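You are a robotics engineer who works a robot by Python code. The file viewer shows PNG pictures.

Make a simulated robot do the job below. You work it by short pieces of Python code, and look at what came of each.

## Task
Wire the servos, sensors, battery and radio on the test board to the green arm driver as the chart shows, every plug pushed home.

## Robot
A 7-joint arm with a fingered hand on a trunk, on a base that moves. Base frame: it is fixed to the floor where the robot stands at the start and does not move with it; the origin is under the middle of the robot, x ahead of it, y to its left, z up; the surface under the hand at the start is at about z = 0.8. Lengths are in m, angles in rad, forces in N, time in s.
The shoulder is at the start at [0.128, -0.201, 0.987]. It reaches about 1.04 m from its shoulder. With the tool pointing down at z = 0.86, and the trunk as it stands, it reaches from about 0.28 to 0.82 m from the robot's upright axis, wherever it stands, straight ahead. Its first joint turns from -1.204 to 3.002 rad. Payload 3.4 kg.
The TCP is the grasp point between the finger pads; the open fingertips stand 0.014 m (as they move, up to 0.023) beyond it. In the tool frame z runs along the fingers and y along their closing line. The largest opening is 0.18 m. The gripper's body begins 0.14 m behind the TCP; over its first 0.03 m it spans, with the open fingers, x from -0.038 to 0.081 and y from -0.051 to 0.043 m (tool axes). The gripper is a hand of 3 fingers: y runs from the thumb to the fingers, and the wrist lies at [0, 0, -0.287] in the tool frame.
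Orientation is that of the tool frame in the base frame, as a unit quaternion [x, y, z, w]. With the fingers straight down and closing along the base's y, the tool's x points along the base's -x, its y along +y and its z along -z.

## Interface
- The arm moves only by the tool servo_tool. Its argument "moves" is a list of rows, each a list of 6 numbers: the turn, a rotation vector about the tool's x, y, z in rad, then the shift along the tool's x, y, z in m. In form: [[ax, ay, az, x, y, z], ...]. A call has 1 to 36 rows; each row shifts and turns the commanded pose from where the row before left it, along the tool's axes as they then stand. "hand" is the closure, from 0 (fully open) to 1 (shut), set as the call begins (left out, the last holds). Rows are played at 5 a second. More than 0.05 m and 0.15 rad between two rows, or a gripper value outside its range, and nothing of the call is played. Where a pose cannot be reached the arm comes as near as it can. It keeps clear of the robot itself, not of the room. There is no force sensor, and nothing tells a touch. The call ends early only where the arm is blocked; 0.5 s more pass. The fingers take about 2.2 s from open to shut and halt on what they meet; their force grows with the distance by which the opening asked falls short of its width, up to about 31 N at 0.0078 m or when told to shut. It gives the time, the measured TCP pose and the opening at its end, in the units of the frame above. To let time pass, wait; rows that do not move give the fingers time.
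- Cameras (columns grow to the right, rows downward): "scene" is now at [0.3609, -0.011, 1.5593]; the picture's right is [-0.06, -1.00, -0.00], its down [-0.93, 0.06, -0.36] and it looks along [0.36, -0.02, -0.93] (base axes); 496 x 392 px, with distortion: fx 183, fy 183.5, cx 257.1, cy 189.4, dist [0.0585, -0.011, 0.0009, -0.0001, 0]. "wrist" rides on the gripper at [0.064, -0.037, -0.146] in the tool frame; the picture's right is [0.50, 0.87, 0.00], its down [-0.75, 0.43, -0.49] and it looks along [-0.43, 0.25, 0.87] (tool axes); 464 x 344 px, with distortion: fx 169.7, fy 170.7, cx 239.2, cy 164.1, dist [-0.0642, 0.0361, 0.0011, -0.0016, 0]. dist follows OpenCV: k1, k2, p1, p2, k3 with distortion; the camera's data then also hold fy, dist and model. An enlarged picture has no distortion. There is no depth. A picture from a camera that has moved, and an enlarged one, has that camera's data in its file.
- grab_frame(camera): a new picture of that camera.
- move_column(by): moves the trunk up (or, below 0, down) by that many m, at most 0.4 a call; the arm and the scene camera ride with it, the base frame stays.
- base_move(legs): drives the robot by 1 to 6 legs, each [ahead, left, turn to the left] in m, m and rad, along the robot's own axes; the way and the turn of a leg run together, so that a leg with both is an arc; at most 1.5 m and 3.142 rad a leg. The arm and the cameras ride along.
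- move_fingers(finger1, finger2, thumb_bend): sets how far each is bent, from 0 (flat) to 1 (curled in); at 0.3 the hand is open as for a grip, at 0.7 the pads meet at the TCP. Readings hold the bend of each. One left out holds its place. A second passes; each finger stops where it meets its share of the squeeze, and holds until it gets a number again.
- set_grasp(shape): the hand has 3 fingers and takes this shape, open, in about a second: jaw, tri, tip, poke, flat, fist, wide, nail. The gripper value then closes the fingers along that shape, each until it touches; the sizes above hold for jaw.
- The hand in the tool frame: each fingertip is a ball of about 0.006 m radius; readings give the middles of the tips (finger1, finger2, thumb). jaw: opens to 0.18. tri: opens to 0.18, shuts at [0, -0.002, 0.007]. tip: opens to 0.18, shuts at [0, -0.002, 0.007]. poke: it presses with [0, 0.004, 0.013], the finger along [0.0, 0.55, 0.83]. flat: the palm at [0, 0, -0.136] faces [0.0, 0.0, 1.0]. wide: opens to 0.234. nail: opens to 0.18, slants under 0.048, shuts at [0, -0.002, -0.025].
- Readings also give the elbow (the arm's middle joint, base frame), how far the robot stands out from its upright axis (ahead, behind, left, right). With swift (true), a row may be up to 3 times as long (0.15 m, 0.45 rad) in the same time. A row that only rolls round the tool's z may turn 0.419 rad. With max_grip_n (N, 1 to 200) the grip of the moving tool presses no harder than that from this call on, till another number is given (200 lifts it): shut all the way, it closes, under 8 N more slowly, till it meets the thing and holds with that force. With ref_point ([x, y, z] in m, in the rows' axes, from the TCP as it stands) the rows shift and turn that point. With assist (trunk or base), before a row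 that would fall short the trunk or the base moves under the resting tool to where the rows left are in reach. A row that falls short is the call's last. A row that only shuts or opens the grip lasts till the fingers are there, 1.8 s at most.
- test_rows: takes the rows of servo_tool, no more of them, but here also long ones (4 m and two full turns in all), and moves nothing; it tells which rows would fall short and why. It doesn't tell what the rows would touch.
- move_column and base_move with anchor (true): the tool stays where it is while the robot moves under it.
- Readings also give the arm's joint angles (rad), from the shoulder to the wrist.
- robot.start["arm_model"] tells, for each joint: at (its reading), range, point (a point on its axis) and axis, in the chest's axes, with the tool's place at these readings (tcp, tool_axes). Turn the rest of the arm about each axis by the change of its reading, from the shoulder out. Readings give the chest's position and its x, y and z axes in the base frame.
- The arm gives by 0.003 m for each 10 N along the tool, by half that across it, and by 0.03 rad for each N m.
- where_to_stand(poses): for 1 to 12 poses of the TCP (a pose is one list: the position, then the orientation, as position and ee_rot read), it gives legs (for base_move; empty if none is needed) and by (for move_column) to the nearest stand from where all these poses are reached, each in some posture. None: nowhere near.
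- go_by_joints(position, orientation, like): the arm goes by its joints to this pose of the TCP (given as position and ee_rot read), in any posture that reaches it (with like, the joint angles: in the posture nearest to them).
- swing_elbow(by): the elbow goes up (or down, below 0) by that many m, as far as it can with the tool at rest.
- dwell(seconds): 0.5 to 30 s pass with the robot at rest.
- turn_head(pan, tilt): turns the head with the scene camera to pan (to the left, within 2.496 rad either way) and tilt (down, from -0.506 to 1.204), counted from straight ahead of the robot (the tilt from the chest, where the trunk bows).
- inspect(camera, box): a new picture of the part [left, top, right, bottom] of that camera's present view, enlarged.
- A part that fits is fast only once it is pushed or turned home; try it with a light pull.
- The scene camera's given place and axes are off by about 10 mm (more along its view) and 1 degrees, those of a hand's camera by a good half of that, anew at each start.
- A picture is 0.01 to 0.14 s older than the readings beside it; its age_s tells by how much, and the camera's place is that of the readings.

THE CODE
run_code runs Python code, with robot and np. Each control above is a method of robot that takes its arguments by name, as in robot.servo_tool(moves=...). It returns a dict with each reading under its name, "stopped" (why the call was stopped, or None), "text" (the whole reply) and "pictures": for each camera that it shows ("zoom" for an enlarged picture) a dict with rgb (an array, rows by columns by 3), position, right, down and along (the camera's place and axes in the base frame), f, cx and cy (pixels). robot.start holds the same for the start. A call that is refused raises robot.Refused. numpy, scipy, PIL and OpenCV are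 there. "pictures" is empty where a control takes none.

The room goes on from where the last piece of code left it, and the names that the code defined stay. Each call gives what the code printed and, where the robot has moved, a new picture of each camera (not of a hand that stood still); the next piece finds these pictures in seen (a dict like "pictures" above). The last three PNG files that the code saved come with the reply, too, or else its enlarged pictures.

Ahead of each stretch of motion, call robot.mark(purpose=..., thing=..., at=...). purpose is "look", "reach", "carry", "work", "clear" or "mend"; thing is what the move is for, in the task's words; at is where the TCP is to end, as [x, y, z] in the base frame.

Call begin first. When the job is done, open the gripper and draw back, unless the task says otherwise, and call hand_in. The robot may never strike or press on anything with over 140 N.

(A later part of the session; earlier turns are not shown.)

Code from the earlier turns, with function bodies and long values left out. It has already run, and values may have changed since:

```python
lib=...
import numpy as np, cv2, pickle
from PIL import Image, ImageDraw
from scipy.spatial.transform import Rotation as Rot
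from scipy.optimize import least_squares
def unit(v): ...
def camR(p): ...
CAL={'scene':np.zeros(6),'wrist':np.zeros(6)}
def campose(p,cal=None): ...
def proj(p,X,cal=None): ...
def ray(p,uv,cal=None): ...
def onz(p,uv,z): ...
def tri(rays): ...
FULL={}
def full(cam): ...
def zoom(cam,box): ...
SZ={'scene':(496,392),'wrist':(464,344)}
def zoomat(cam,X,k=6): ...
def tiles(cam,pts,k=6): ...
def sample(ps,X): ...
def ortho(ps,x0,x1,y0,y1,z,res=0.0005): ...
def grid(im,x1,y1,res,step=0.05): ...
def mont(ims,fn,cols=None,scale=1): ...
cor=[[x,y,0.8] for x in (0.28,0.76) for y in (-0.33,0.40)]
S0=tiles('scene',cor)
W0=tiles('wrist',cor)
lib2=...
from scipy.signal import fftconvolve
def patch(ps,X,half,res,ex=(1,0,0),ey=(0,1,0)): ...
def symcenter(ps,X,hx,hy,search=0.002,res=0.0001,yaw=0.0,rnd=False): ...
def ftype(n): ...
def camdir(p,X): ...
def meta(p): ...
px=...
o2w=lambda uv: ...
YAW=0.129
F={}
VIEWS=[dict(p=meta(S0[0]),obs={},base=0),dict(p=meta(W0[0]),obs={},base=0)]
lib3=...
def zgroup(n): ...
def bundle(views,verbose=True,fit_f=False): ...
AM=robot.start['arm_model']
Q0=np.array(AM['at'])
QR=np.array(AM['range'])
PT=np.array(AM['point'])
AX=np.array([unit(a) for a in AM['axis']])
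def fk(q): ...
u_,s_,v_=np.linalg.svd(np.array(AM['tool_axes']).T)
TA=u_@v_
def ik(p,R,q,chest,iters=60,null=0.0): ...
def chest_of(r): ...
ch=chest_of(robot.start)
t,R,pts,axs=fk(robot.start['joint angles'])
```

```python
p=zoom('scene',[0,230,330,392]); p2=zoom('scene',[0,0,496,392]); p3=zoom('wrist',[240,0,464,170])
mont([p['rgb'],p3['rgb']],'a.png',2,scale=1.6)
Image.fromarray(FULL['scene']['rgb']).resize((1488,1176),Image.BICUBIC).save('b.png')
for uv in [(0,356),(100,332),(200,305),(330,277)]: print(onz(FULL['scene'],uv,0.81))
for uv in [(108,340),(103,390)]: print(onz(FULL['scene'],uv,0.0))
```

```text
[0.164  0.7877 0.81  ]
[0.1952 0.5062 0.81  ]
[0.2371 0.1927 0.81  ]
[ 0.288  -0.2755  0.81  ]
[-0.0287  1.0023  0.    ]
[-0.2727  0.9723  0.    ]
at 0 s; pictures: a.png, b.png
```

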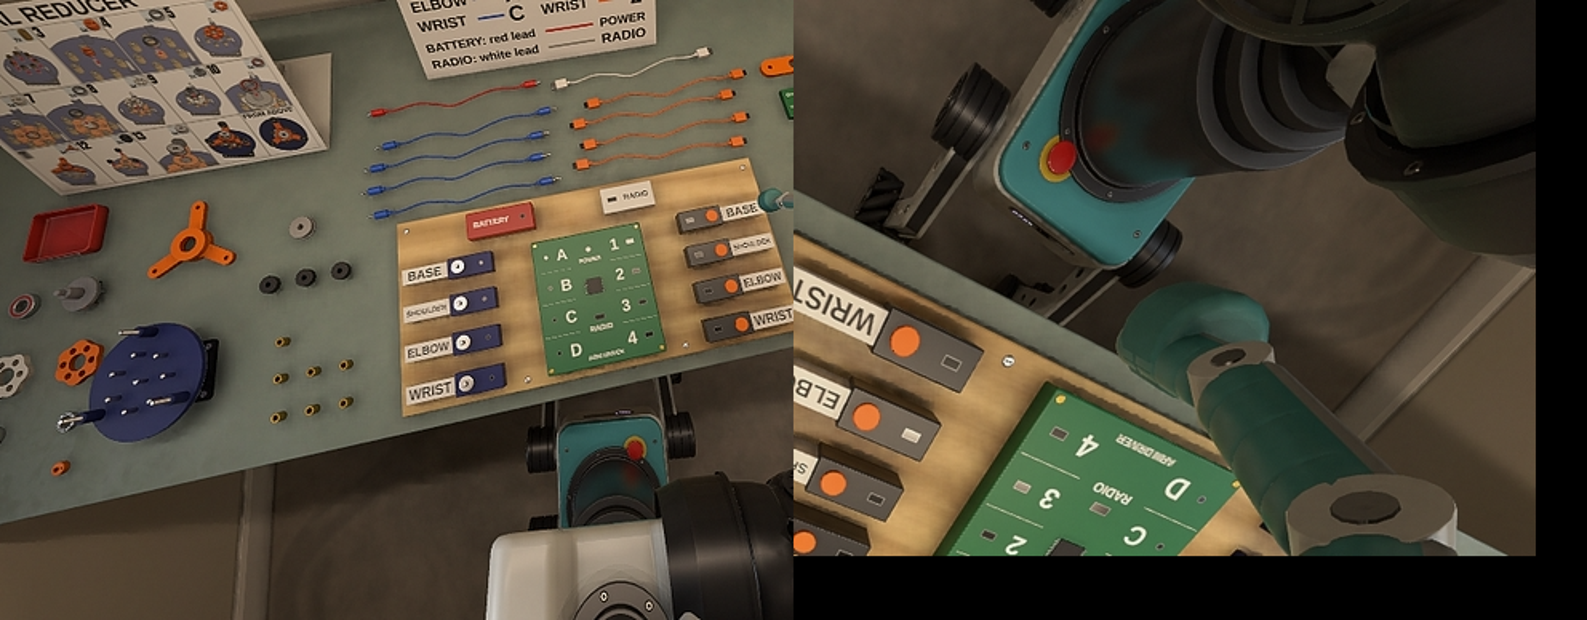

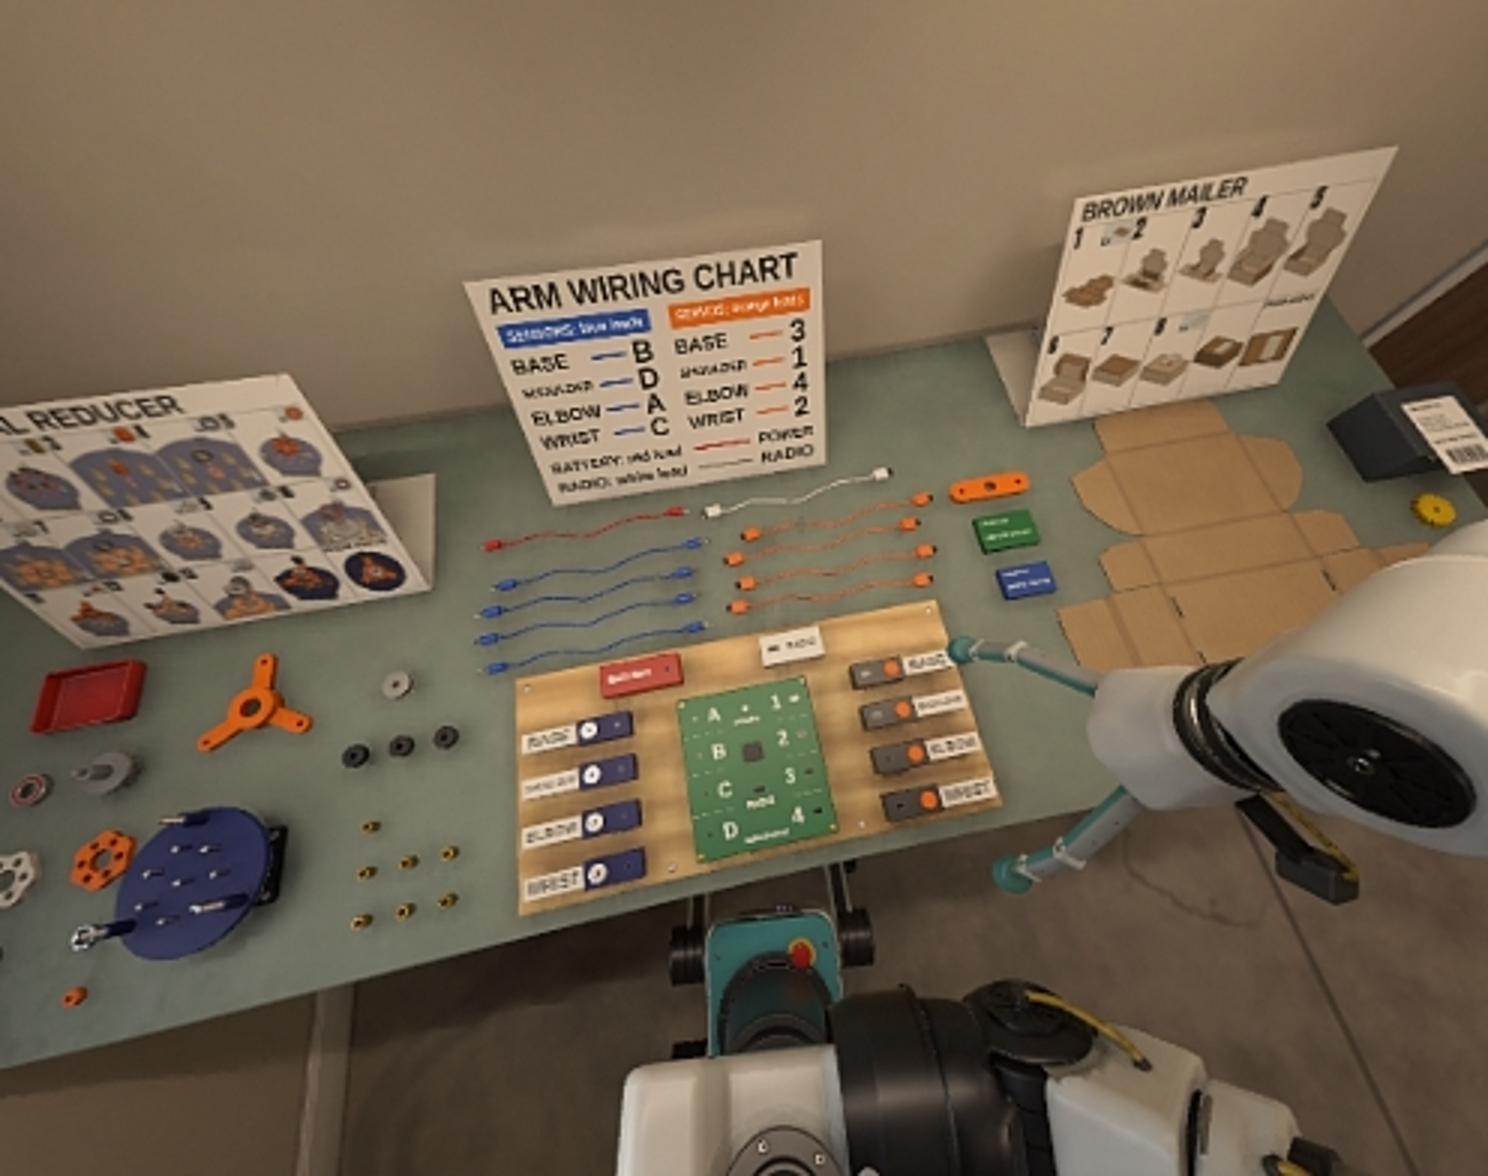

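```python
lib4=r'''
EX,EY,EZ=np.eye(3)
def hdir(a): return np.array([np.cos(a),np.sin(a),0.])
def graspR(a,n,th):
    z=np.cos(th)*a-np.sin(th)*n; y=-np.sin(th)*a-np.cos(th)*n; return np.stack([np.cross(y,z),y,z],1)
def quat(R): return Rot.from_matrix(R).as_quat()
def pose_of(r): return np.array(r['position'],float),Rot.from_quat(r['ee_rot']).as_matrix()
def chest_at(bx,by,h,ch):
    Rz=Rot.from_rotvec([0,0,h]).as_matrix(); return Rz@ch[0]+[bx,by,0],Rz@ch[1]
def track(poses,q,chest,null=0.05):
    out=[]
    for (p0,R0),(p1,R1) in zip(poses[:-1],poses[1:]):
        rv=Rot.from_matrix(R0.T@R1).as_rotvec(); n=int(max(np.linalg.norm(rv)/.2,np.linalg.norm(p1-p0)/.05))+1; em=0
        for s in np.linspace(0,1,n+1)[1:]:
            q,e,pts=ik(p0+s*(p1-p0),R0@Rot.from_rotvec(rv*s).as_matrix(),q,chest,iters=20,null=null); em=max(em,e)
        out.append((q,e,em,pts))
    return out
'''
exec(lib4); open('lib.py','a').write(lib4)
PSI=0.119; TH=np.radians(45)
def pickpose(x,y,yaw,th=TH): return np.array([x,y,0.825]),graspR(hdir(yaw),EZ,th)
def inspose(X,az=PSI,th=TH): return X+[0,0,0.02],graspR(-EZ,-hdir(az),th)
F['snW']=F['snE']+(F['snE']-F['snS'])
L=PSI+np.pi/2;Rr=PSI-np.pi/2
seq=[('b1R',pickpose(.565,.08,Rr)),('snB',inspose(F['snB'])),('b1L',pickpose(.53,.345,L)),('dB',inspose(F['dB'])),('b4R',pickpose(.69,.08,Rr)),('snW',inspose(F['snW'])),('b4L',pickpose(.645,.345,L)),('dD',inspose(F['dD']))]
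for st in [(-0.06,0.58,0.0),(-0.1,0.5,0.0),(-0.2,0.4,0),(-0.1,0.55,-0.4),(-0.25,0.1,0)]:
    c=chest_at(*st,ch); p0,R0=pose_of(robot.start); Rz=Rot.from_rotvec([0,0,st[2]]).as_matrix()
    o=track([(Rz@p0+[st[0],st[1],0],Rz@R0)]+[s[1] for s in seq],robot.start['joint angles'],c)
    print(st)
    for (n,_),(q,e,em,pts) in zip(seq,o): print('  ',n,q.round(2),round(e,3),round(em,3),'elbow',pts[3].round(2))
print(robot.where_to_stand(poses=[list(p)+list(quat(R)) for n,(p,R) in seq])['text'])
```

```text
(-0.06, 0.58, 0.0)
   b1R [-0.27  2.41  0.39  1.71 -1.67  1.46  2.1 ] 0.0 0.0 elbow [0.27 0.13 1.2 ]
   snB [ 0.55  0.74  0.92  2.32 -1.93  2.01  3.  ] 0.049 0.049 elbow [0.13 0.1  0.73]
   b1L [ 1.36  1.13 -0.77  1.52 -1.05  1.65 -1.3 ] 0.0 1.269 elbow [0.23 0.04 0.9 ]
   dB [ 2.5   2.21 -1.59  2.11 -1.47  1.34 -3.  ] 0.107 0.107 elbow [-0.11  0.05  0.88]
   b4R [ 2.57  0.59 -2.57  1.22 -1.64  1.44 -3.  ] 0.421 0.421 elbow [0.35 0.18 1.16]
   snW [ 2.97  2.46 -1.51  2.42 -1.45  1.87 -3.  ] 0.074 0.377 elbow [-0.08  0.11  0.75]
   b4L [ 1.88  0.94 -1.47  1.06 -0.84  1.59 -1.56] 0.0 0.0 elbow [0.32 0.09 0.97]
   dD [ 2.82  2.4  -1.53  2.14 -1.49  1.72 -3.  ] 0.144 0.144 elbow [-0.11  0.1   0.79]
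(-0.1, 0.5, 0.0)
   b1R [-0.44  2.54  0.59  1.6  -1.62  1.55  2.15] 0.0 0.0 elbow [0.28 0.1  1.19]
   snB [ 0.84  0.6   0.6   2.45 -2.15  2.01  3.  ] 0.13 0.13 elbow [0.19 0.07 0.72]
   b1L [ 2.89  0.64 -2.57  1.68 -2.86 -1.09  1.4 ] 0.191 1.091 elbow [0.23 0.08 1.23]
   dB [ 2.65  2.35 -1.19  2.   -2.86 -1.95 -0.46] 0.652 0.667 elbow [-0.16  0.    0.83]
   b4R [-0.57  2.57 -0.29  1.45 -2.86 -0.91 -1.08] 0.635 0.635 elbow [0.3  0.08 1.15]
   snW [ 0.92  2.57 -0.74  2.51 -2.65 -0.19 -1.29] 0.137 0.524 elbow [-0.11  0.07  1.27]
   b4L [-0.58  2.57  0.42  1.1  -2.86 -1.3   1.34] 0.084 0.2 elbow [0.31 0.1  1.15]
   dD [ 0.9   2.57 -0.88  2.51 -2.86 -0.34 -1.22] 0.144 0.173 elbow [-0.11  0.07  1.26]
(-0.2, 0.4, 0)
   b1R [-0.88  2.57  1.22  1.18 -1.93  1.88  2.02] 0.071 0.071 elbow [0.25 0.01 1.08]
   snB [-0.33  1.94  0.94  2.23 -1.86  1.05  3.  ] 0.34 0.34 elbow [ 0.05 -0.15  1.1 ]
   b1L [-0.35  2.57 -0.18  1.78  0.98  0.98  3.  ] 0.261 0.426 elbow [ 0.16 -0.02  1.21]
   dB [ 0.46  2.54 -0.55  2.4  -0.24 -0.09  2.5 ] 0.0 0.227 elbow [-0.07 -0.03  1.29]
   b4R [-1.06  2.57  1.48  0.64 -2.22  1.83  1.72] 0.262 0.262 elbow [0.26 0.02 1.03]
   snW [-0.34  1.51  1.24  2.51 -1.73  1.38  3.  ] 0.286 0.286 elbow [-0.06 -0.19  0.98]
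   b4L [-0.54  2.57 -0.25  1.45  0.98  1.1   3.  ] 0.351 0.435 elbow [ 0.2  -0.02  1.16]
   dD [ 0.76  2.57 -0.84  2.51 -0.49 -0.01  2.58] 0.02 0.293 elbow [-0.17 -0.03  1.28]
(-0.1, 0.55, -0.4)
   b1R [-0.99  2.57  1.47  1.32 -2.11  1.89  1.89] 0.158 0.158 elbow [0.17 0.02 1.05]
   snB [ 0.09  2.57  0.02  2.24 -0.54 -0.01  2.83] 0.0 0.127 elbow [-0.03  0.08  1.29]
   b1L [-0.33  2.57 -0.02  1.78  0.78  1.02  3.  ] 0.306 0.306 elbow [0.07 0.03 1.21]
   dB [ 0.27  2.32 -0.24  2.18 -0.4   0.17  2.41] 0.0 0.269 elbow [-0.12  0.03  1.24]
   b4R [-1.07  2.57  1.56  0.95 -2.24  1.85  1.75] 0.349 0.349 elbow [0.18 0.02 1.03]
   snW [-0.23  1.44  0.99  2.45 -1.57  1.15  3.  ] 0.137 0.277 elbow [-0.21 -0.04  0.96]
   b4L [-0.48  2.57 -0.04  1.52  0.8   1.06  3.  ] 0.389 0.389 elbow [0.1  0.02 1.17]
   dD [ 0.66  2.26 -0.6   2.3  -0.52  0.27  2.36] 0.0 0.335 elbow [-0.22  0.05  1.22]
(-0.25, 0.1, 0)
   b1R [-1.02  2.57  1.39  0.94 -1.88  2.01  2.34] 0.428 0.428 elbow [ 0.21 -0.28  1.04]
   snB [-1.15  2.57  2.42  2.08 -2.8   2.01  3.  ] 0.519 0.519 elbow [ 0.21 -0.29  1.03]
   b1L [-1.15  2.57  2.57  0.79 -2.21  2.01  3.  ] 0.808 0.808 elbow [ 0.21 -0.3   1.03]
   dB [-1.15  2.57  2.43  2.38 -2.86  2.01  3.  ] 0.534 0.769 elbow [ 0.21 -0.29  1.03]
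   b4R [-1.09  2.57  1.5   0.61 -2.1   2.01  2.13] 0.577 0.577 elbow [ 0.22 -0.28  1.02]
   snW [-1.15  2.57  2.32  2.4  -2.76  2.01  3.  ] 0.525 0.525 elbow [ 0.21 -0.29  1.02]
   b4L [-1.15  2.57  2.57  0.61 -2.    1.98  3.  ] 0.774 0.774 elbow [ 0.21 -0.3   1.03]
   dD [-1.15  2.57  2.41  2.51 -2.86  2.01  3.  ] 0.551 0.723 elbow [ 0.21 -0.29  1.03]
legs: [[-0.075, 0.525, 0.0]]
by: -0.1
at 0 s; pictures: scene, wrist
```

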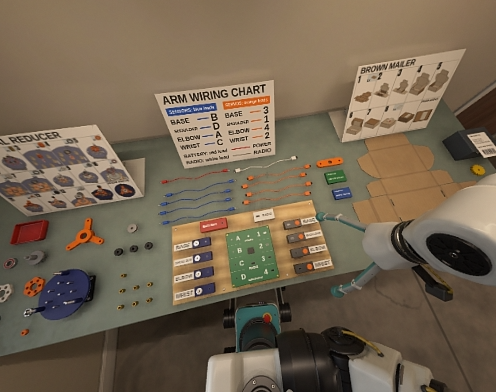

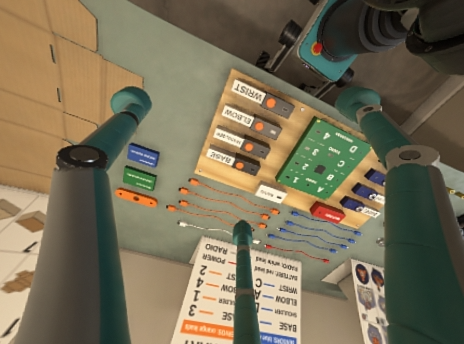

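```python
lib5=r'''
RG=Rot.from_rotvec([0,0,-2*np.pi/3]).as_matrix()   # tool = G @ RG  (finger1 on top)
def row(P0,P1):
    return list(Rot.from_matrix(P0[1].T@P1[1]).as_rotvec())+list(P0[1].T@(P1[0]-P0[0]))
def to_stand(P,st,cur=(0,0,0)):
    Rz=Rot.from_rotvec([0,0,cur[2]-st[2]]).as_matrix(); return Rz@(P[0]-[st[0],st[1],0])+[cur[0],cur[1],0],Rz@P[1]
'''
exec(lib5); open('lib.py','a').write(lib5)
def pickpose(x,y,yaw,th=TH): return np.array([x,y,0.825]),graspR(hdir(yaw),EZ,th)@RG
def inspose(X,az=PSI,th=TH): return X+[0,0,0.02],graspR(-EZ,-hdir(az),th)@RG
seq=[('b1R',pickpose(.565,.08,Rr)),('snB',inspose(F['snB'])),('b1L',pickpose(.53,.345,L)),('dB',inspose(F['dB'])),('b4R',pickpose(.69,.08,Rr)),('snW',inspose(F['snW'])),('b4L',pickpose(.645,.345,L)),('dD',inspose(F['dD']))]
for st in [(-0.06,0.58,0.0),(-0.075,0.525,0.0),(-0.1,0.5,0.2)]:
    c=chest_at(*st,ch); p0,R0=pose_of(robot.start); Rz=Rot.from_rotvec([0,0,st[2]]).as_matrix()
    o=track([(Rz@p0+[st[0],st[1],0],Rz@R0)]+[s[1] for s in seq],robot.start['joint angles'],c)
    print(st)
    for (n,_),(q,e,em,pts) in zip(seq,o): print('  ',n,q.round(2),round(e,3),round(em,3),'elbow',pts[3].round(2))
    for sub in (seq[:4],seq[4:]):
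        Ps=[(p0,R0)]+[to_stand(s[1],st) for s in sub]
        print(robot.test_rows(moves=[row(a,b) for a,b in zip(Ps[:-1],Ps[1:])]))
```

```text
(-0.06, 0.58, 0.0)
   b1R [-0.3   2.37  0.45  1.71 -1.71  1.51 -0.  ] 0.0 0.0 elbow [0.27 0.12 1.19]
   snB [ 0.08  0.98  1.06  2.31 -1.75  1.67  1.17] 0.0 0.0 elbow [0.03 0.04 0.8 ]
   b1L [-0.36  2.05  0.4   1.62 -0.36  1.21  2.42] 0.0 0.0 elbow [0.22 0.04 1.11]
   dB [ 1.76  2.3  -1.33  2.12 -1.15  0.84  0.67] 0.0 0.0 elbow [-0.16  0.07  1.04]
   b4R [ 2.11  0.83 -1.62  1.26 -2.27  1.87 -0.38] 0.0 0.0 elbow [0.35 0.12 1.03]
   snW [ 2.29  2.57 -1.37  2.43 -1.27  1.29  0.79] 0.004 0.004 elbow [-0.22  0.14  0.89]
   b4L [ 1.8   0.93 -1.32  1.05 -0.92  1.63  2.66] 0.0 0.0 elbow [0.32 0.09 0.96]
   dD [ 2.19  2.48 -1.42  2.15 -1.23  1.21  0.59] 0.0 0.0 elbow [-0.21  0.12  0.92]
{'stopped': None, 'text': 'every row is in reach\nfingertips at the last pose, as now bent (base frame): [[0.395, -0.516, 0.793], [0.486, -0.421, 0.894], [0.505, -0.586, 0.894]]', 'every row is in reach': '', 'fingertips at the last pose, as now bent (base frame)': [[0.395, -0.516, 0.793], [0.486, -0.421, 0.894], [0.505, -0.586, 0.894]], 'pictures': {}}
{'stopped': None, 'text': 'every row is in reach\nfingertips at the last pose, as now bent (base frame): [[0.307, -0.526, 0.792], [0.398, -0.432, 0.894], [0.418, -0.597, 0.894]]', 'every row is in reach': '', 'fingertips at the last pose, as now bent (base frame)': [[0.307, -0.526, 0.792], [0.398, -0.432, 0.894], [0.418, -0.597, 0.894]], 'pictures': {}}
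(-0.075, 0.525, 0.0)
   b1R [-0.39  2.45  0.58  1.68 -1.67  1.57  0.06] 0.0 0.0 elbow [0.28 0.09 1.19]
   snB [ 0.16  1.09  0.89  2.4  -1.78  1.62  1.39] 0.0 0.0 elbow [ 0.04 -0.03  0.83]
   b1L [-0.39  2.18  0.38  1.67 -0.25  1.09  2.41] 0.0 0.0 elbow [0.23 0.02 1.13]
   dB [ 1.66  2.27 -1.23  2.25 -1.24  0.77  0.89] 0.0 0.0 elbow [-0.16  0.01  1.06]
   b4R [ 2.17  0.7  -1.73  1.2  -2.17  1.86 -0.29] 0.0 0.0 elbow [0.36 0.1  1.05]
   snW [ 2.29  2.5  -1.34  2.51 -1.32  1.26  1.01] 0.028 0.028 elbow [-0.22  0.07  0.89]
   b4L [ 1.84  0.85 -1.38  1.07 -0.9   1.55  2.72] 0.0 0.014 elbow [0.33 0.06 0.96]
   dD [ 2.2   2.45 -1.41  2.3  -1.29  1.18  0.77] 0.0 0.0 elbow [-0.22  0.06  0.92]
{'stopped': None, 'text': 'every row is in reach\nfingertips at the last pose, as now bent (base frame): [[0.41, -0.461, 0.793], [0.501, -0.366, 0.894], [0.52, -0.531, 0.894]]', 'every row is in reach': '', 'fingertips at the last pose, as now bent (base frame)': [[0.41, -0.461, 0.793], [0.501, -0.366, 0.894], [0.52, -0.531, 0.894]], 'pictures': {}}
{'stopped': None, 'text': 'would fall short: row 2, 3 (row 2: joint 4 at its end (1 is at the shoulder); short by 0.026 m and 0.14 rad; another posture of the arm reaches the last pose; with assist the robot looks for a place from which the rows are in reach)\nfingertips at the last pose, as now bent (base frame): [[0.322, -0.471, 0.792], [0.413, -0.377, 0.894], [0.433, -0.542, 0.894]]', 'would fall short': 'row 2, 3 (row 2: joint 4 at its end (1 is at the shoulder); short by 0.026 m and 0.14 rad; another posture of the arm reaches the last pose; with assist the robot looks for a place from which the rows are in reach)', 'fingertips at the last pose, as now bent (base frame)': [[0.322, -0.471, 0.792], [0.413, -0.377, 0.894], [0.433, -0.542, 0.894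]], 'pictures': {}}
(-0.1, 0.5, 0.2)
   b1R [-0.2   2.34  0.29  1.72 -1.65  1.54  0.08] 0.0 0.0 elbow [0.29 0.1  1.2 ]
   snB [ 1.54  2.28 -1.05  2.41 -1.52  0.77  1.44] 0.0 0.0 elbow [-0.08 -0.02  1.09]
   b1L [ 1.27  1.3  -0.75  1.59 -0.99  1.49  2.94] 0.0 0.0 elbow [ 0.25 -0.01  0.93]
   dB [ 1.94  2.45 -1.34  2.25 -1.34  0.97  0.92] 0.0 0.0 elbow [-0.15  0.01  0.99]
   b4R [ 2.13  0.95 -1.64  1.27 -2.26  1.93 -0.31] 0.0 0.006 elbow [0.36 0.09 1.03]
   snW [ 2.6   2.57 -1.27  2.51 -1.37  1.61  1.06] 0.019 0.019 elbow [-0.13  0.05  0.81]
   b4L [ 1.8   1.09 -1.35  1.13 -0.89  1.53  2.73] 0.0 0.014 elbow [0.33 0.05 0.96]
   dD [ 2.43  2.57 -1.33  2.29 -1.38  1.45  0.8 ] 0.024 0.024 elbow [-0.16  0.04  0.85]
{'stopped': None, 'text': 'every row is in reach\nfingertips at the last pose, as now bent (base frame): [[0.339, -0.513, 0.793], [0.447, -0.439, 0.894], [0.434, -0.604, 0.894]]', 'every row is in reach': '', 'fingertips at the last pose, as now bent (base frame)': [[0.339, -0.513, 0.793], [0.447, -0.439, 0.894], [0.434, -0.604, 0.894]], 'pictures': {}}
{'stopped': None, 'text': 'would fall short: row 2, 3 (row 2: joint 4 at its end (1 is at the shoulder); short by 0.026 m and 0.14 rad; another posture of the arm reaches the last pose; with assist the robot looks for a place from which the rows are in reach)\nfingertips at the last pose, as now bent (base frame): [[0.252, -0.506, 0.792], [0.36, -0.432, 0.894], [0.346, -0.597, 0.894]]', 'would fall short': 'row 2, 3 (row 2: joint 4 at its end (1 is at the shoulder); short by 0.026 m and 0.14 rad; another posture of the arm reaches the last pose; with assist the robot looks for a place from which the rows are in reach)', 'fingertips at the last pose, as now bent (base frame)': [[0.252, -0.506, 0.792], [0.36, -0.432, 0.894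], [0.346, -0.597, 0.894]], 'pictures': {}}
at 0 s; pictures: scene, wrist
```

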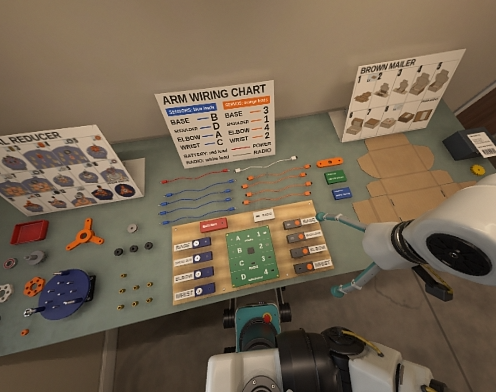

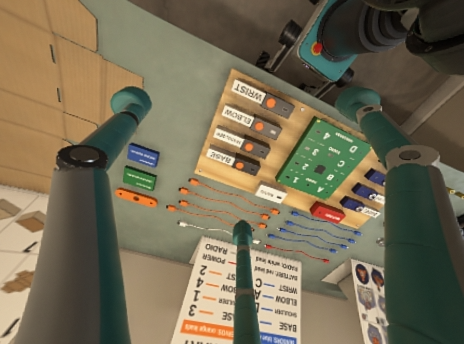

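```python
lib6=r'''
ST={'base':0,'r':robot.start}
def upd(r):
    ST['r']=r
    if r.get('stopped'): print('STOPPED:',r['stopped'])
    return r
def status():
    r=ST['r']; print('t',r['clock'],'pos',r['position'],'gap',r['finger_gap'],'bend',r['bend'],'q',r['joint angles'],'elbow',r['elbow'],'base',r['robot x, y, heading'],'chest',r['chest position'])
def look(cam,names=None,search=0.004,minsc=0.85,add=True,show=False,shift=np.zeros(3)):
    p=full(cam); W,H=SZ[cam]; R,t=campose(p); obs={}; dev={}; ims=[]
    for n in (names or F):
        X=F[n]+shift
        if (X-t)@R[:,2]<0.03 or np.abs(camdir(p,X)).max()>1.45: continue
        u,v=proj(p,X)
        if not(12<u<W-12 and 12<v<H-12): continue
        d=np.linalg.norm(X-t)
        if (t[2]-X[2])/d<0.3: continue
        k=min(6,d/0.03) ; z=zoomat(cam,X,k)
        Y,sc=symcenter([z],X,yaw=PSI,search=search,**ftype(n))
        if Y is None: continue
        if show: ims.append(patch([z],Y,0.012,0.0002)[0])
        if sc>=minsc: obs[n]=camdir(p,Y); dev[n]=(Y-F[n])[:2]*1e3
    V=dict(p=meta(p),obs=obs,base=ST['base'],dev=dev)
    if dev:
        a=np.array(list(dev.values())); print(cam,len(obs),'dev median',np.median(a,0).round(2),'spread',a.std(0).round(2))
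    if show and ims: mont(ims,'l.png',10)
    if add and len(obs)>=4: VIEWS.append(V)
    return V
'''
exec(lib6); open('lib.py','a').write(lib6)
snW=F.pop('snW'); X,sc=symcenter(S0,snW,yaw=PSI,**ftype('snW')); print(X,snW,sc); F['snW']=X; VIEWS[0]['obs']['snW']=camdir(S0[0],X)
robot.mark(purpose='reach',thing='orange lead',at=[0.59,0.02,0.82])
r=upd(robot.base_move(legs=[[-0.06,0.38,0]])); ST['base']=1; print(r['text'])
V=look('scene',search=0.006,show=True); print(V['dev'])
V=look('wrist',search=0.006); print(V['dev'])
```

```text
[0.2865 0.1551 0.8413] [0.2867 0.1551 0.8413] 0.9794037342071533
clock: 3.0
position: [0.3138, 0.1334, 1.0574]
ee_rot: [-0.002, 1.0, 0.0, -0.001]
finger_gap: 0.1801
shape: jaw
bend: [0.3, 0.3, 0.3]
fingertips: [[0.0828, 0.0473, 0.0069], [-0.0835, 0.0475, 0.0078], [-0.0004, -0.0956, 0.0064]]
joint angles: [0.614, 2.391, 0.335, 1.972, -0.586, 1.702, 2.086]
elbow: [0.0334, -0.0758, 1.2711]
trunk travel left (down, up): [-0.1, 0.442]
robot x, y, heading: [-0.0602, 0.3812, 0.004]
stands out: [0.464, 0.269, 0.252, 0.547]
chest position: [0.0521, 0.3743, 0.9917]
chest axes: [[0.9301, 0.0075, -0.3673], [-0.0063, 1.0, 0.0045], [0.3673, -0.0019, 0.9301]]
head pan, tilt: [-0.063, 1.201]
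scene 17 dev median [1.78 0.86] spread [0.16 0.32]
{'dB': array([1.7745, 0.7245]), 'dC': array([1.8203, 0.7301]), 'dD': array([1.8914, 0.722 ]), 'dP': array([1.6984, 0.8544]), 'dR': array([1.8642, 0.8846]), 'd1': array([1.6452, 1.0737]), 'bat': array([1.5929, 0.8562]), 'rad': array([1.4857, 1.0931]), 'svB': array([1.5751, 1.3247]), 'svS': array([1.8313, 1.1762]), 'snB': array([1.7974, 0.4439]), 'snS': array([1.8103, 0.4435]), 'snE': array([1.9114, 0.3517]), 'g2': array([1.6396, 1.2055]), 'discB': array([1.6388, 1.2182]), 'discS': array([1.7759, 0.9958]), 'snW': array([2.1971, 0.2237])}
wrist 23 dev median [ 2.96 -0.02] spread [0.14 0.21]
{'dA': array([ 3.1147, -0.0249]), 'dB': array([3.034 , 0.0535]), 'dC': array([2.9627, 0.1768]), 'dD': array([2.9566, 0.2519]), 'dP': array([ 3.0815, -0.1847]), 'dR': array([2.8563, 0.1095]), 'd3': array([2.7905, 0.0587]), 'd4': array([2.7843, 0.1729]), 'bat': array([ 2.8248, -0.0688]), 'rad': array([ 3.0631, -0.2467]), 'svB': array([ 2.9138, -0.341 ]), 'svS': array([ 2.8947, -0.2441]), 'svE': array([ 2.8493, -0.1863]), 'svW': array([2.8212, 0.026 ]), 'snB': array([ 3.0521, -0.0962]), 'snS': array([ 3.0535, -0.0367]), 'snE': array([ 3.1825, -0.0042]), 'g3': array([2.7726, 0.0845]), 'g4': array([2.7264, 0.1185]), 'discB': array([ 3.0386, -0.5484]), 'discS': array([ 2.9802, -0.4398]), 'discE': array([ 3.0442, -0.3325]), 'snW': array([3.255 , 0.0408])}
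at 3 s; pictures: scene, wrist, l.png
```

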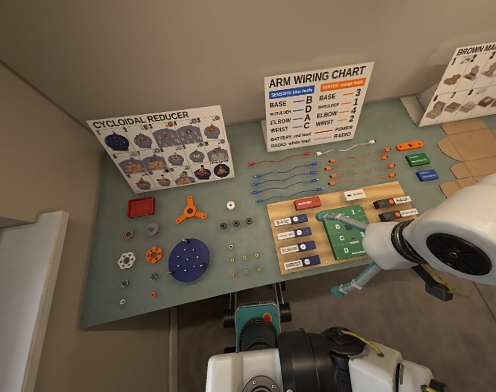

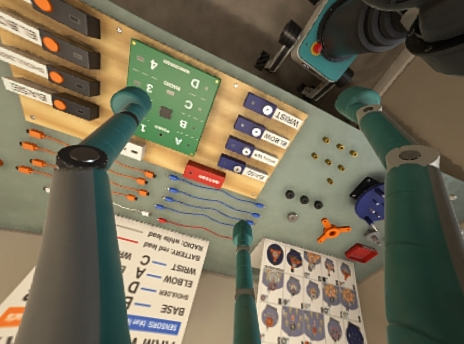

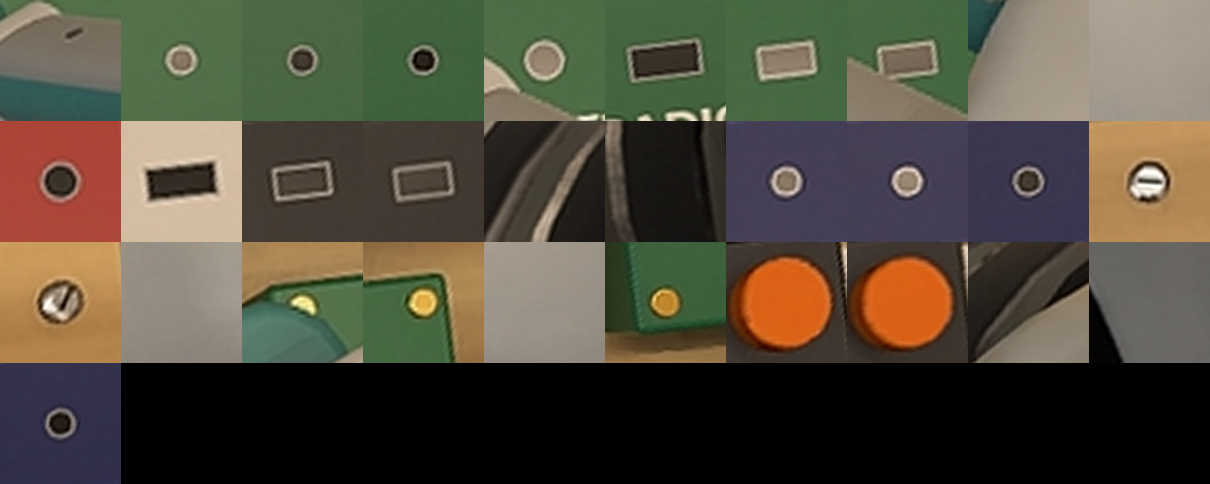

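```python
src=open('lib.py').read()
src=src.replace("""def campose(p,cal=None):
""","""def campose(p,cal=None):
    if 'Rt' in p and cal is None: return p['Rt']
""").replace("p=r['pictures']['zoom']; p['cam']=cam; return p","""p=r['pictures']['zoom']; p['cam']=cam
    if cam in FULL and 'Rt' in FULL[cam] and np.allclose(FULL[cam]['position'],p['position'],atol=1e-6): p['Rt']=FULL[cam]['Rt']
    return p""").replace("d[:3]/.0015,d[3:]/.0004","d[:3]/.002,d[3:]/.001").replace("(B[1:]/[.003,.003,.003])","(B[1:]/[.001,.001,.001])")
a=src.index("def campose");b=src.index("def proj"); exec(src[a:b])
a=src.index("def zoom(");b=src.index("SZ="); exec(src[a:b])
a=src.index("def bundle");b=src.index("AM=robot"); exec(src[a:b])
open('lib.py','w').write(src)
lib7=r'''
def wt(n): return 4. if n[0]=='g' or n[:3] in('scr','dis') else 1.
def pnp(V,prior=None,sr=0.003,st=0.002):
    R0,t0=prior or campose(V['p'],CAL[V['p']['cam']])
    if not V['obs']: return R0,t0
    P=np.array([F[n] for n in V['obs']]);ob=np.array(list(V['obs'].values()));w=np.array([wt(n) for n in V['obs']])
    def f(d):
        Y=(P-t0-d[3:])@(R0@Rot.from_rotvec(d[:3]).as_matrix()); e=Y[:,:2]/Y[:,2:]-ob
        return np.r_[(e/(np.hypot(0.0002,0.00005/Y[:,2])*w)[:,None]).ravel(),d[:3]/sr,d[3:]/st]
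    s=least_squares(f,np.zeros(6),loss='soft_l1',f_scale=2.,x_scale=1e-3); d=s.x
    V['rms']=float(np.sqrt((f(d)[:-6]**2).mean())); V['d']=d
    return R0@Rot.from_rotvec(d[:3]).as_matrix(),t0+d[3:]
DIM={'o':dict(L=0.020,W=0.016,T=0.009,tl=0.007,tw=0.009,tt=0.004),'w':dict(L=0.020,W=0.018,T=0.009,tl=0.009,tw=0.012,tt=0.0045),
     'b':dict(L=0.021,W=0.012,tl=0.013,tw=0.0035),'r':dict(L=0.021,W=0.013,tl=0.009,tw=0.0055)}
# plug frame: origin at the body's middle, columns (a toward the tip, l, n)
def solid(kind,D,part='body'):
    L=D['L']/2
    if part=='rel': x0,x1,w,t,rnd=-L-0.006,-L,0.00275,0.00275,True
    elif part=='body': x0,x1,w,t,rnd=-L,L,D['W']/2,D.get('T',D['W'])/2,kind in'br'
    else: x0,x1,w,t,rnd=L,L+D['tl'],D['tw']/2,D.get('tt',D['tw'])/2,kind in'br'
    if rnd: cs=[(w*np.cos(a),t*np.sin(a)) for a in np.arange(24)*np.pi/12]
    else: cs=[(w,t),(-w,t),(-w,-t),(w,-t)]
    if part=='body':
        c=D.get('ch',0.0008)
        if rnd: return np.array([(x,y*k,z*k) for x,k in((x0,1-c/w),(x0+c,1),(x1-c,1),(x1,1-c/w)) for y,z in cs])
        return np.array([(x-np.sign(x)*c*(k!=0),y-np.sign(y)*c*(k!=1),z-np.sign(z)*c*(k!=2)) for x in(x0,x1) for y,z in cs for k in range(3)])
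    return np.array([(x,y,z) for x in(x0,x1) for y,z in cs])
def hull(p,P,pts):
    uv=proj(p,pts@P[1].T+P[0]); i=cv2.convexHull(uv.astype(np.float32),returnPoints=False)[:,0]; return uv[i],i
def score(rgb,kind):
    f=cv2.GaussianBlur(rgb.astype(np.float32),(0,0),0.7); r,g,b=f[...,0],f[...,1],f[...,2]; s=r+g+b+25
    if kind=='o': return np.clip(((r-g)/s-0.13)/0.10,0,1)
    if kind=='r': return np.clip(((r-g)/s-0.12)/0.2,0,1)
    if kind=='b': return np.clip(((b-g)/s-0.03)/0.11,0,1)
    if kind=='w': return np.clip((np.minimum(r,b*1.25)-125)/30,0,1)
def fingerish(c):
    r,g,b=c[...,0],c[...,1],c[...,2]; return (g>1.25*r)&(b>0.72*g)&(b<1.15*g)
def edges(p,P,kind,D,srch):
    uv,idx=hull(p,P,solid(kind,D)); pts=solid(kind,D)[idx]; R,t=campose(p); ppm=p['f']/((P[0]-t)@R[:,2])
    if 'sc'+kind not in p: p['sc'+kind]=score(p['rgb'],kind)
    S=p['sc'+kind]; cen=uv.mean(0); others=[hull(p,P,solid(kind,D,k))[0].astype(np.float32) for k in('rel','tip')]; out=[]; H,W=S.shape
    k=max(2.5,srch*ppm); ts=np.arange(-k-2,k+2.01,0.25); img=p['rgb']
    for i in range(len(uv)):
        j=(i+1)%len(uv); d=uv[j]-uv[i]; ln=np.linalg.norm(d)
        if ln<1e-3: continue
        nr=np.array([d[1],-d[0]])/ln
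        if nr@(uv[i]-cen)<0: nr=-nr
        m=ln/(0.0008*ppm); n=int(m)+(np.random.RandomState(i).rand()<m%1)
        for s in (np.arange(n)+.5)/max(n,1):
            c=uv[i]+s*d
            if not(k+3<c[0]<W-k-4 and k+3<c[1]<H-k-4): continue
            if any(cv2.pointPolygonTest(o,(float(c[0]),float(c[1])),True)>-0.0007*ppm for o in others): continue
            q=(c+ts[:,None]*nr).astype(np.float32); pr=cv2.remap(S,q[None,:,0],q[None,:,1],cv2.INTER_LINEAR)[0]
            cr=np.where((pr[:-1]>=.5)&(pr[1:]<.5))[0]; cr=[a for a in cr if abs(ts[a])<=k]
            if not cr: continue
            a=min(cr,key=lambda a:abs(ts[a])); e=c+nr*(ts[a]+.25*(pr[a]-.5)/(pr[a]-pr[a+1]))
            o=np.clip(np.round(e+nr*3).astype(int),0,[W-1,H-1]); ii=np.clip(np.round(e-nr*2.5).astype(int),0,[W-1,H-1])
            if fingerish(img[o[1],o[0]].astype(float)): continue
            # refine on the colour difference between inside and outside
            ci,co=img[ii[1],ii[0]].astype(np.float32),img[o[1],o[0]].astype(np.float32)
            out.append((idx[i],idx[j],s,e,nr,ppm))
    return out
def fitplug(ps,P,kind,mode='free',dims=(),sr=0.3,st=0.01,srch=(0.003,0.0015,0.0008,0.0005),zfix=None):
    D=dict(DIM[kind]); P0=P; x=np.zeros(6+len(dims))
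    def mk(x):
        Dd=dict(D); Dd.update({k:D[k]+v for k,v in zip(dims,x[6:])}); return (P0[0]+x[3:6],Rot.from_rotvec(x[:3]).as_matrix()@P0[1]),Dd
    w=np.r_[np.ones(3)/sr,np.ones(3)/st,np.ones(len(dims))/0.003]
    if mode=='flat': w[:2]=1/0.003
    if zfix: w[5]=1/zfix
    for s in srch:
        Pc,Dc=mk(x); E=[edges(p,Pc,kind,Dc,s) for p in ps]; A=[[np.array(c) for c in zip(*e)] for e in E]
        def f(x):
            Pc,Dc=mk(x); V=solid(kind,Dc)@Pc[1].T+Pc[0]; o=[]
            for p,a in zip(ps,A):
                if not a: continue
                X=V[a[0]]*(1-a[2][:,None])+V[a[1]]*a[2][:,None]; o.append(((proj(p,X)-a[3])*a[4]).sum(1)/np.hypot(0.5,0.00012*a[5]))
            return np.concatenate(o+[x*w])
        sol=least_squares(f,x,loss='cauchy' if s<0.001 else 'soft_l1',f_scale=1.5 if s<0.001 else 3,x_scale=np.r_[[.01]*3,[1e-4]*(3+len(dims))]); x=sol.x
    Pc,Dc=mk(x); r=f(x)[:-len(x)]
    info=dict(n=[len(e) for e in E],rms=round(float(np.sqrt(np.median(r**2))),2) if len(r) else None,sd=(np.sqrt(np.diag(np.linalg.pinv(sol.jac.T@sol.jac)))*1e3).round(2))
    return Pc,Dc,info,E
def overlay(p,P,kind,D=None,E=None,half=0.025,size=400,pts=()):
    D=D or DIM[kind]; R,t=campose(p); ppm=p['f']/((P[0]-t)@R[:,2]); c=proj(p,P[0]); k=size/(2*half*ppm)
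    M=np.array([[k,0,size/2-k*c[0]],[0,k,size/2-k*c[1]]]); im=cv2.warpAffine(np.ascontiguousarray(p['rgb']),M,(size,size),flags=cv2.INTER_CUBIC)
    T=lambda uv:np.round((np.atleast_2d(uv)@M[:,:2].T+M[:,2])*16).astype(np.int32)
    for part in('body','tip'): cv2.polylines(im,[T(hull(p,P,solid(kind,D,part))[0])],True,(0,255,255),1,cv2.LINE_AA,4)
    for e in (E or []): cv2.circle(im,tuple(T(e[3])[0]),16,(255,255,0),-1,cv2.LINE_AA,4)
    for X,rad in pts: cv2.circle(im,tuple(T(proj(p,X))[0]),int(16*k*rad*p['f']/((X-t)@R[:,2])),(255,0,255),1,cv2.LINE_AA,4)
    return im
def flatP(x,y,z,yaw): a=hdir(yaw); return np.array([x,y,z]),np.stack([a,np.cross(EZ,a),EZ],1)
def yawof(P): return np.arctan2(P[1][1,0],P[1][0,0])
def best_tile(ps,X):
    def m(p):
        u,v=proj(p,X);H,W=p['rgb'].shape[:2]; return min(u,v,W-u,H-v)
    return max(ps,key=m)
'''
exec(lib7); open('lib.py','a').write(lib7)
bundle(VIEWS)
for ps,V in ((S0,VIEWS[0]),(W0,VIEWS[1])):
    Rt=pnp(V)
    for p in ps: p['Rt']=Rt
FULL['scene']['Rt']=pnp(VIEWS[2]); FULL['wrist']['Rt']=pnp(VIEWS[3])
S1=tiles('scene',[[x,y,0.81] for x in (0.5,0.8) for y in (-0.33,0.40)])
a=ortho(S0,0.5,0.8,-0.33,0.40,0.816);b=ortho(S1,0.5,0.8,-0.33,0.40,0.816)
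mont([grid(a,0.8,0.4,.0005),grid(b,0.8,0.4,.0005)],'a.png',1)
```

```text
cal {'scene': array([ 0.0065,  0.0167,  0.013 , -0.0013,  0.0033, -0.0012]), 'wrist': array([-0.005 ,  0.0028,  0.003 , -0.0011,  0.0008,  0.0004])} sd [2.7049 2.5062 3.6027 4.4867 4.5819 4.4432 1.6587 2.3937 3.2987 4.3128 4.3244 4.2771]
{'bat': np.float64(0.8473), 'disc': np.float64(0.8538), 'drv': np.float64(0.843), 'g': np.float64(0.843), 'rad': np.float64(0.8431), 'scr': np.float64(0.8209), 'sn': np.float64(0.8412), 'sv': np.float64(0.8508)} B [[-0.3047 -0.0595  0.0793]]
('scene', 31, 0.041, array([-0.2,  0.3,  0.1,  0. ,  0.1,  0.1]))
('wrist', 30, 0.031, array([-0.2, -0.5,  0.3, -0.1,  0.3,  0.2]))
('scene', 17, 0.039, array([ 0.4,  0.1,  0.2, -0. , -0. , -0.1]))
('wrist', 23, 0.032, array([-0.2,  0.8, -0. ,  0. , -0.2, -0.1]))
at 3 s; pictures: a.png
```

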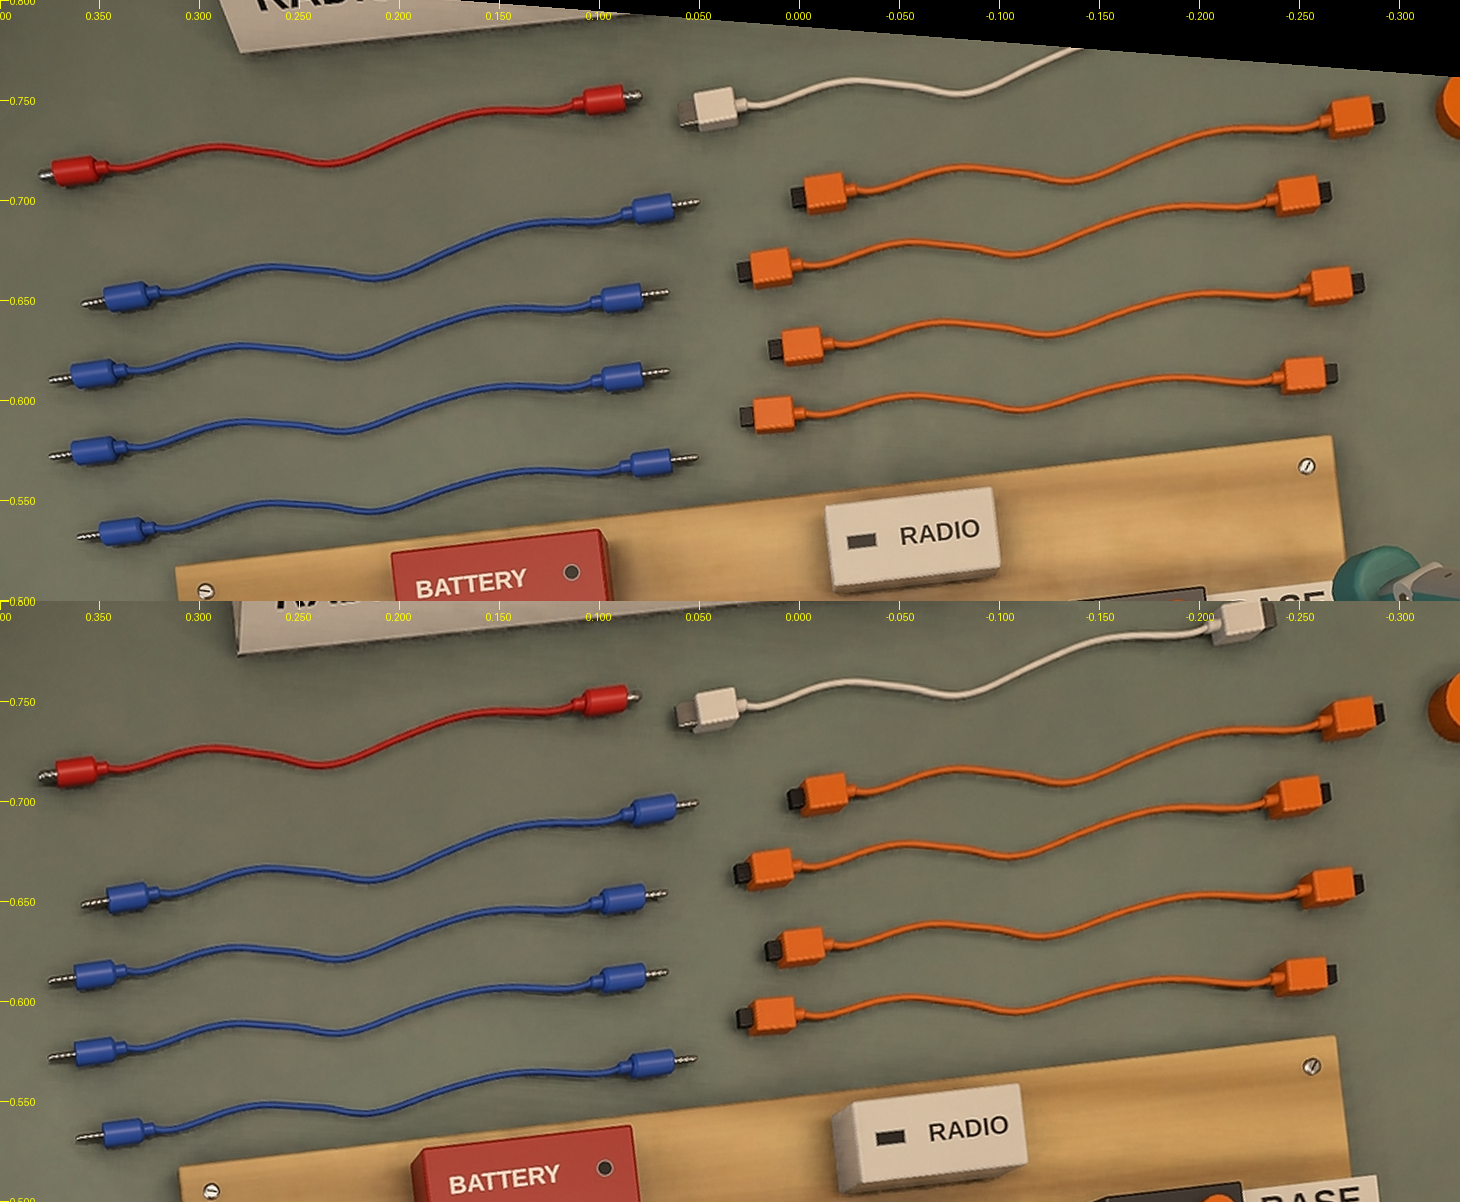

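```python
o2w=lambda u,v:(0.8-v*.0005,0.4-u*.0005)
init={'o1L':(773,415),'o1R':(1303,375),'o2L':(802,346),'o2R':(1330,286),'o3L':(771,267),'o3R':(1298,195),'o4L':(825,193),'o4R':(1351,116),
'b1L':(121,531),'b1R':(650,461),'b2L':(93,450),'b2R':(622,377),'b3L':(93,373),'b3R':(621,297),'b4L':(126,296),'b4R':(652,208),'r1L':(74,170),'r1R':(603,99),'w1L':(715,108),'w1R':(1238,22)}
PL={};ims=[]
for n,uv in init.items():
    k=n[0]; P=flatP(*o2w(*uv),0.816,PSI+(np.pi/2 if n[-1]=='L' else -np.pi/2))
    ps=[best_tile(S,P[0]) for S in (S0,S1,W0)]
    Pc,Dc,info,E=fitplug(ps,P,k,'flat',dims=('L','W','T') if k in 'ow' else ('L','W')); PL[n]=Pc
    print(n,Pc[0],round(yawof(Pc),3),{a:round(Dc[a]*1e3,1) for a in('L','W','T') if a in Dc},info['n'],info['rms'])
    if n in('o1L','o1R','b1R','w1L'): ims+=[overlay(p,Pc,k,Dc,e,size=300) for p,e in zip(ps,E)]
mont(ims,'a.png',6,scale=0.85)
```

```text
o1L [0.5936 0.0132 0.8138] 1.648 {'L': np.float64(19.8), 'W': np.float64(15.4), 'T': np.float64(9.9)} [68, 70, 67] 0.25
o1R [ 0.6135 -0.2522  0.8133] -1.498 {'L': np.float64(19.8), 'W': np.float64(15.4), 'T': np.float64(10.0)} [69, 76, 69] 0.27
o2L [ 0.628  -0.0011  0.8136] 1.687 {'L': np.float64(19.7), 'W': np.float64(15.4), 'T': np.float64(10.0)} [68, 70, 68] 0.23
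o2R [ 0.6581 -0.2655  0.8133] -1.457 {'L': np.float64(19.8), 'W': np.float64(15.4), 'T': np.float64(10.1)} [69, 75, 70] 0.23
o3L [0.6671 0.0146 0.8136] 1.709 {'L': np.float64(19.7), 'W': np.float64(15.4), 'T': np.float64(9.9)} [68, 69, 68] 0.25
o3R [ 0.7035 -0.2491  0.8134] -1.433 {'L': np.float64(19.8), 'W': np.float64(15.4), 'T': np.float64(10.1)} [69, 75, 71] 0.25
o4L [ 0.7045 -0.0124  0.8138] 1.72 {'L': np.float64(19.8), 'W': np.float64(15.5), 'T': np.float64(9.9)} [68, 70, 11] 0.24
o4R [ 0.7429 -0.2758  0.8133] -1.426 {'L': np.float64(19.7), 'W': np.float64(15.4), 'T': np.float64(10.0)} [68, 73, 71] 0.25
b1L [0.5345 0.339  0.8154] 1.7 {'L': np.float64(19.6), 'W': np.float64(11.8)} [67, 59, 67] 0.24
b1R [0.569  0.0743 0.815 ] -1.443 {'L': np.float64(19.6), 'W': np.float64(11.8)} [65, 61, 66] 0.23
b2L [0.575  0.353  0.8153] 1.705 {'L': np.float64(19.6), 'W': np.float64(11.8)} [67, 62, 68] 0.22
b2R [0.612  0.0887 0.8148] -1.432 {'L': np.float64(19.6), 'W': np.float64(11.8)} [64, 62, 65] 0.22
b3L [0.6134 0.353  0.8153] 1.708 {'L': np.float64(19.7), 'W': np.float64(11.8)} [67, 61, 70] 0.29
b3R [0.6515 0.0888 0.8149] -1.433 {'L': np.float64(19.5), 'W': np.float64(11.9)} [61, 62, 62] 0.21
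b4L [0.652  0.3367 0.8153] 1.729 {'L': np.float64(19.6), 'W': np.float64(11.8)} [68, 60, 67] 0.26
b4R [0.6962 0.0734 0.8148] -1.406 {'L': np.float64(19.5), 'W': np.float64(11.7)} [61, 62, 63] 0.21
r1L [0.715  0.3623 0.8152] 1.7 {'L': np.float64(19.8), 'W': np.float64(12.1)} [63, 61, 64] 0.28
r1R [0.7509 0.0978 0.8147] -1.439 {'L': np.float64(19.8), 'W': np.float64(12.1)} [61, 64, 63] 0.28
w1L [0.7466 0.0424 0.8176] 1.743 {'L': np.float64(19.3), 'W': np.float64(15.4), 'T': np.float64(2.9)} [56, 53, 51] 0.24
w1R [ 0.7901 -0.2202  0.8167] -1.379 {'L': np.float64(19.7), 'W': np.float64(17.3), 'T': np.float64(4.7)} [0, 28, 40] 0.32
at 3 s; pictures: a.png
```

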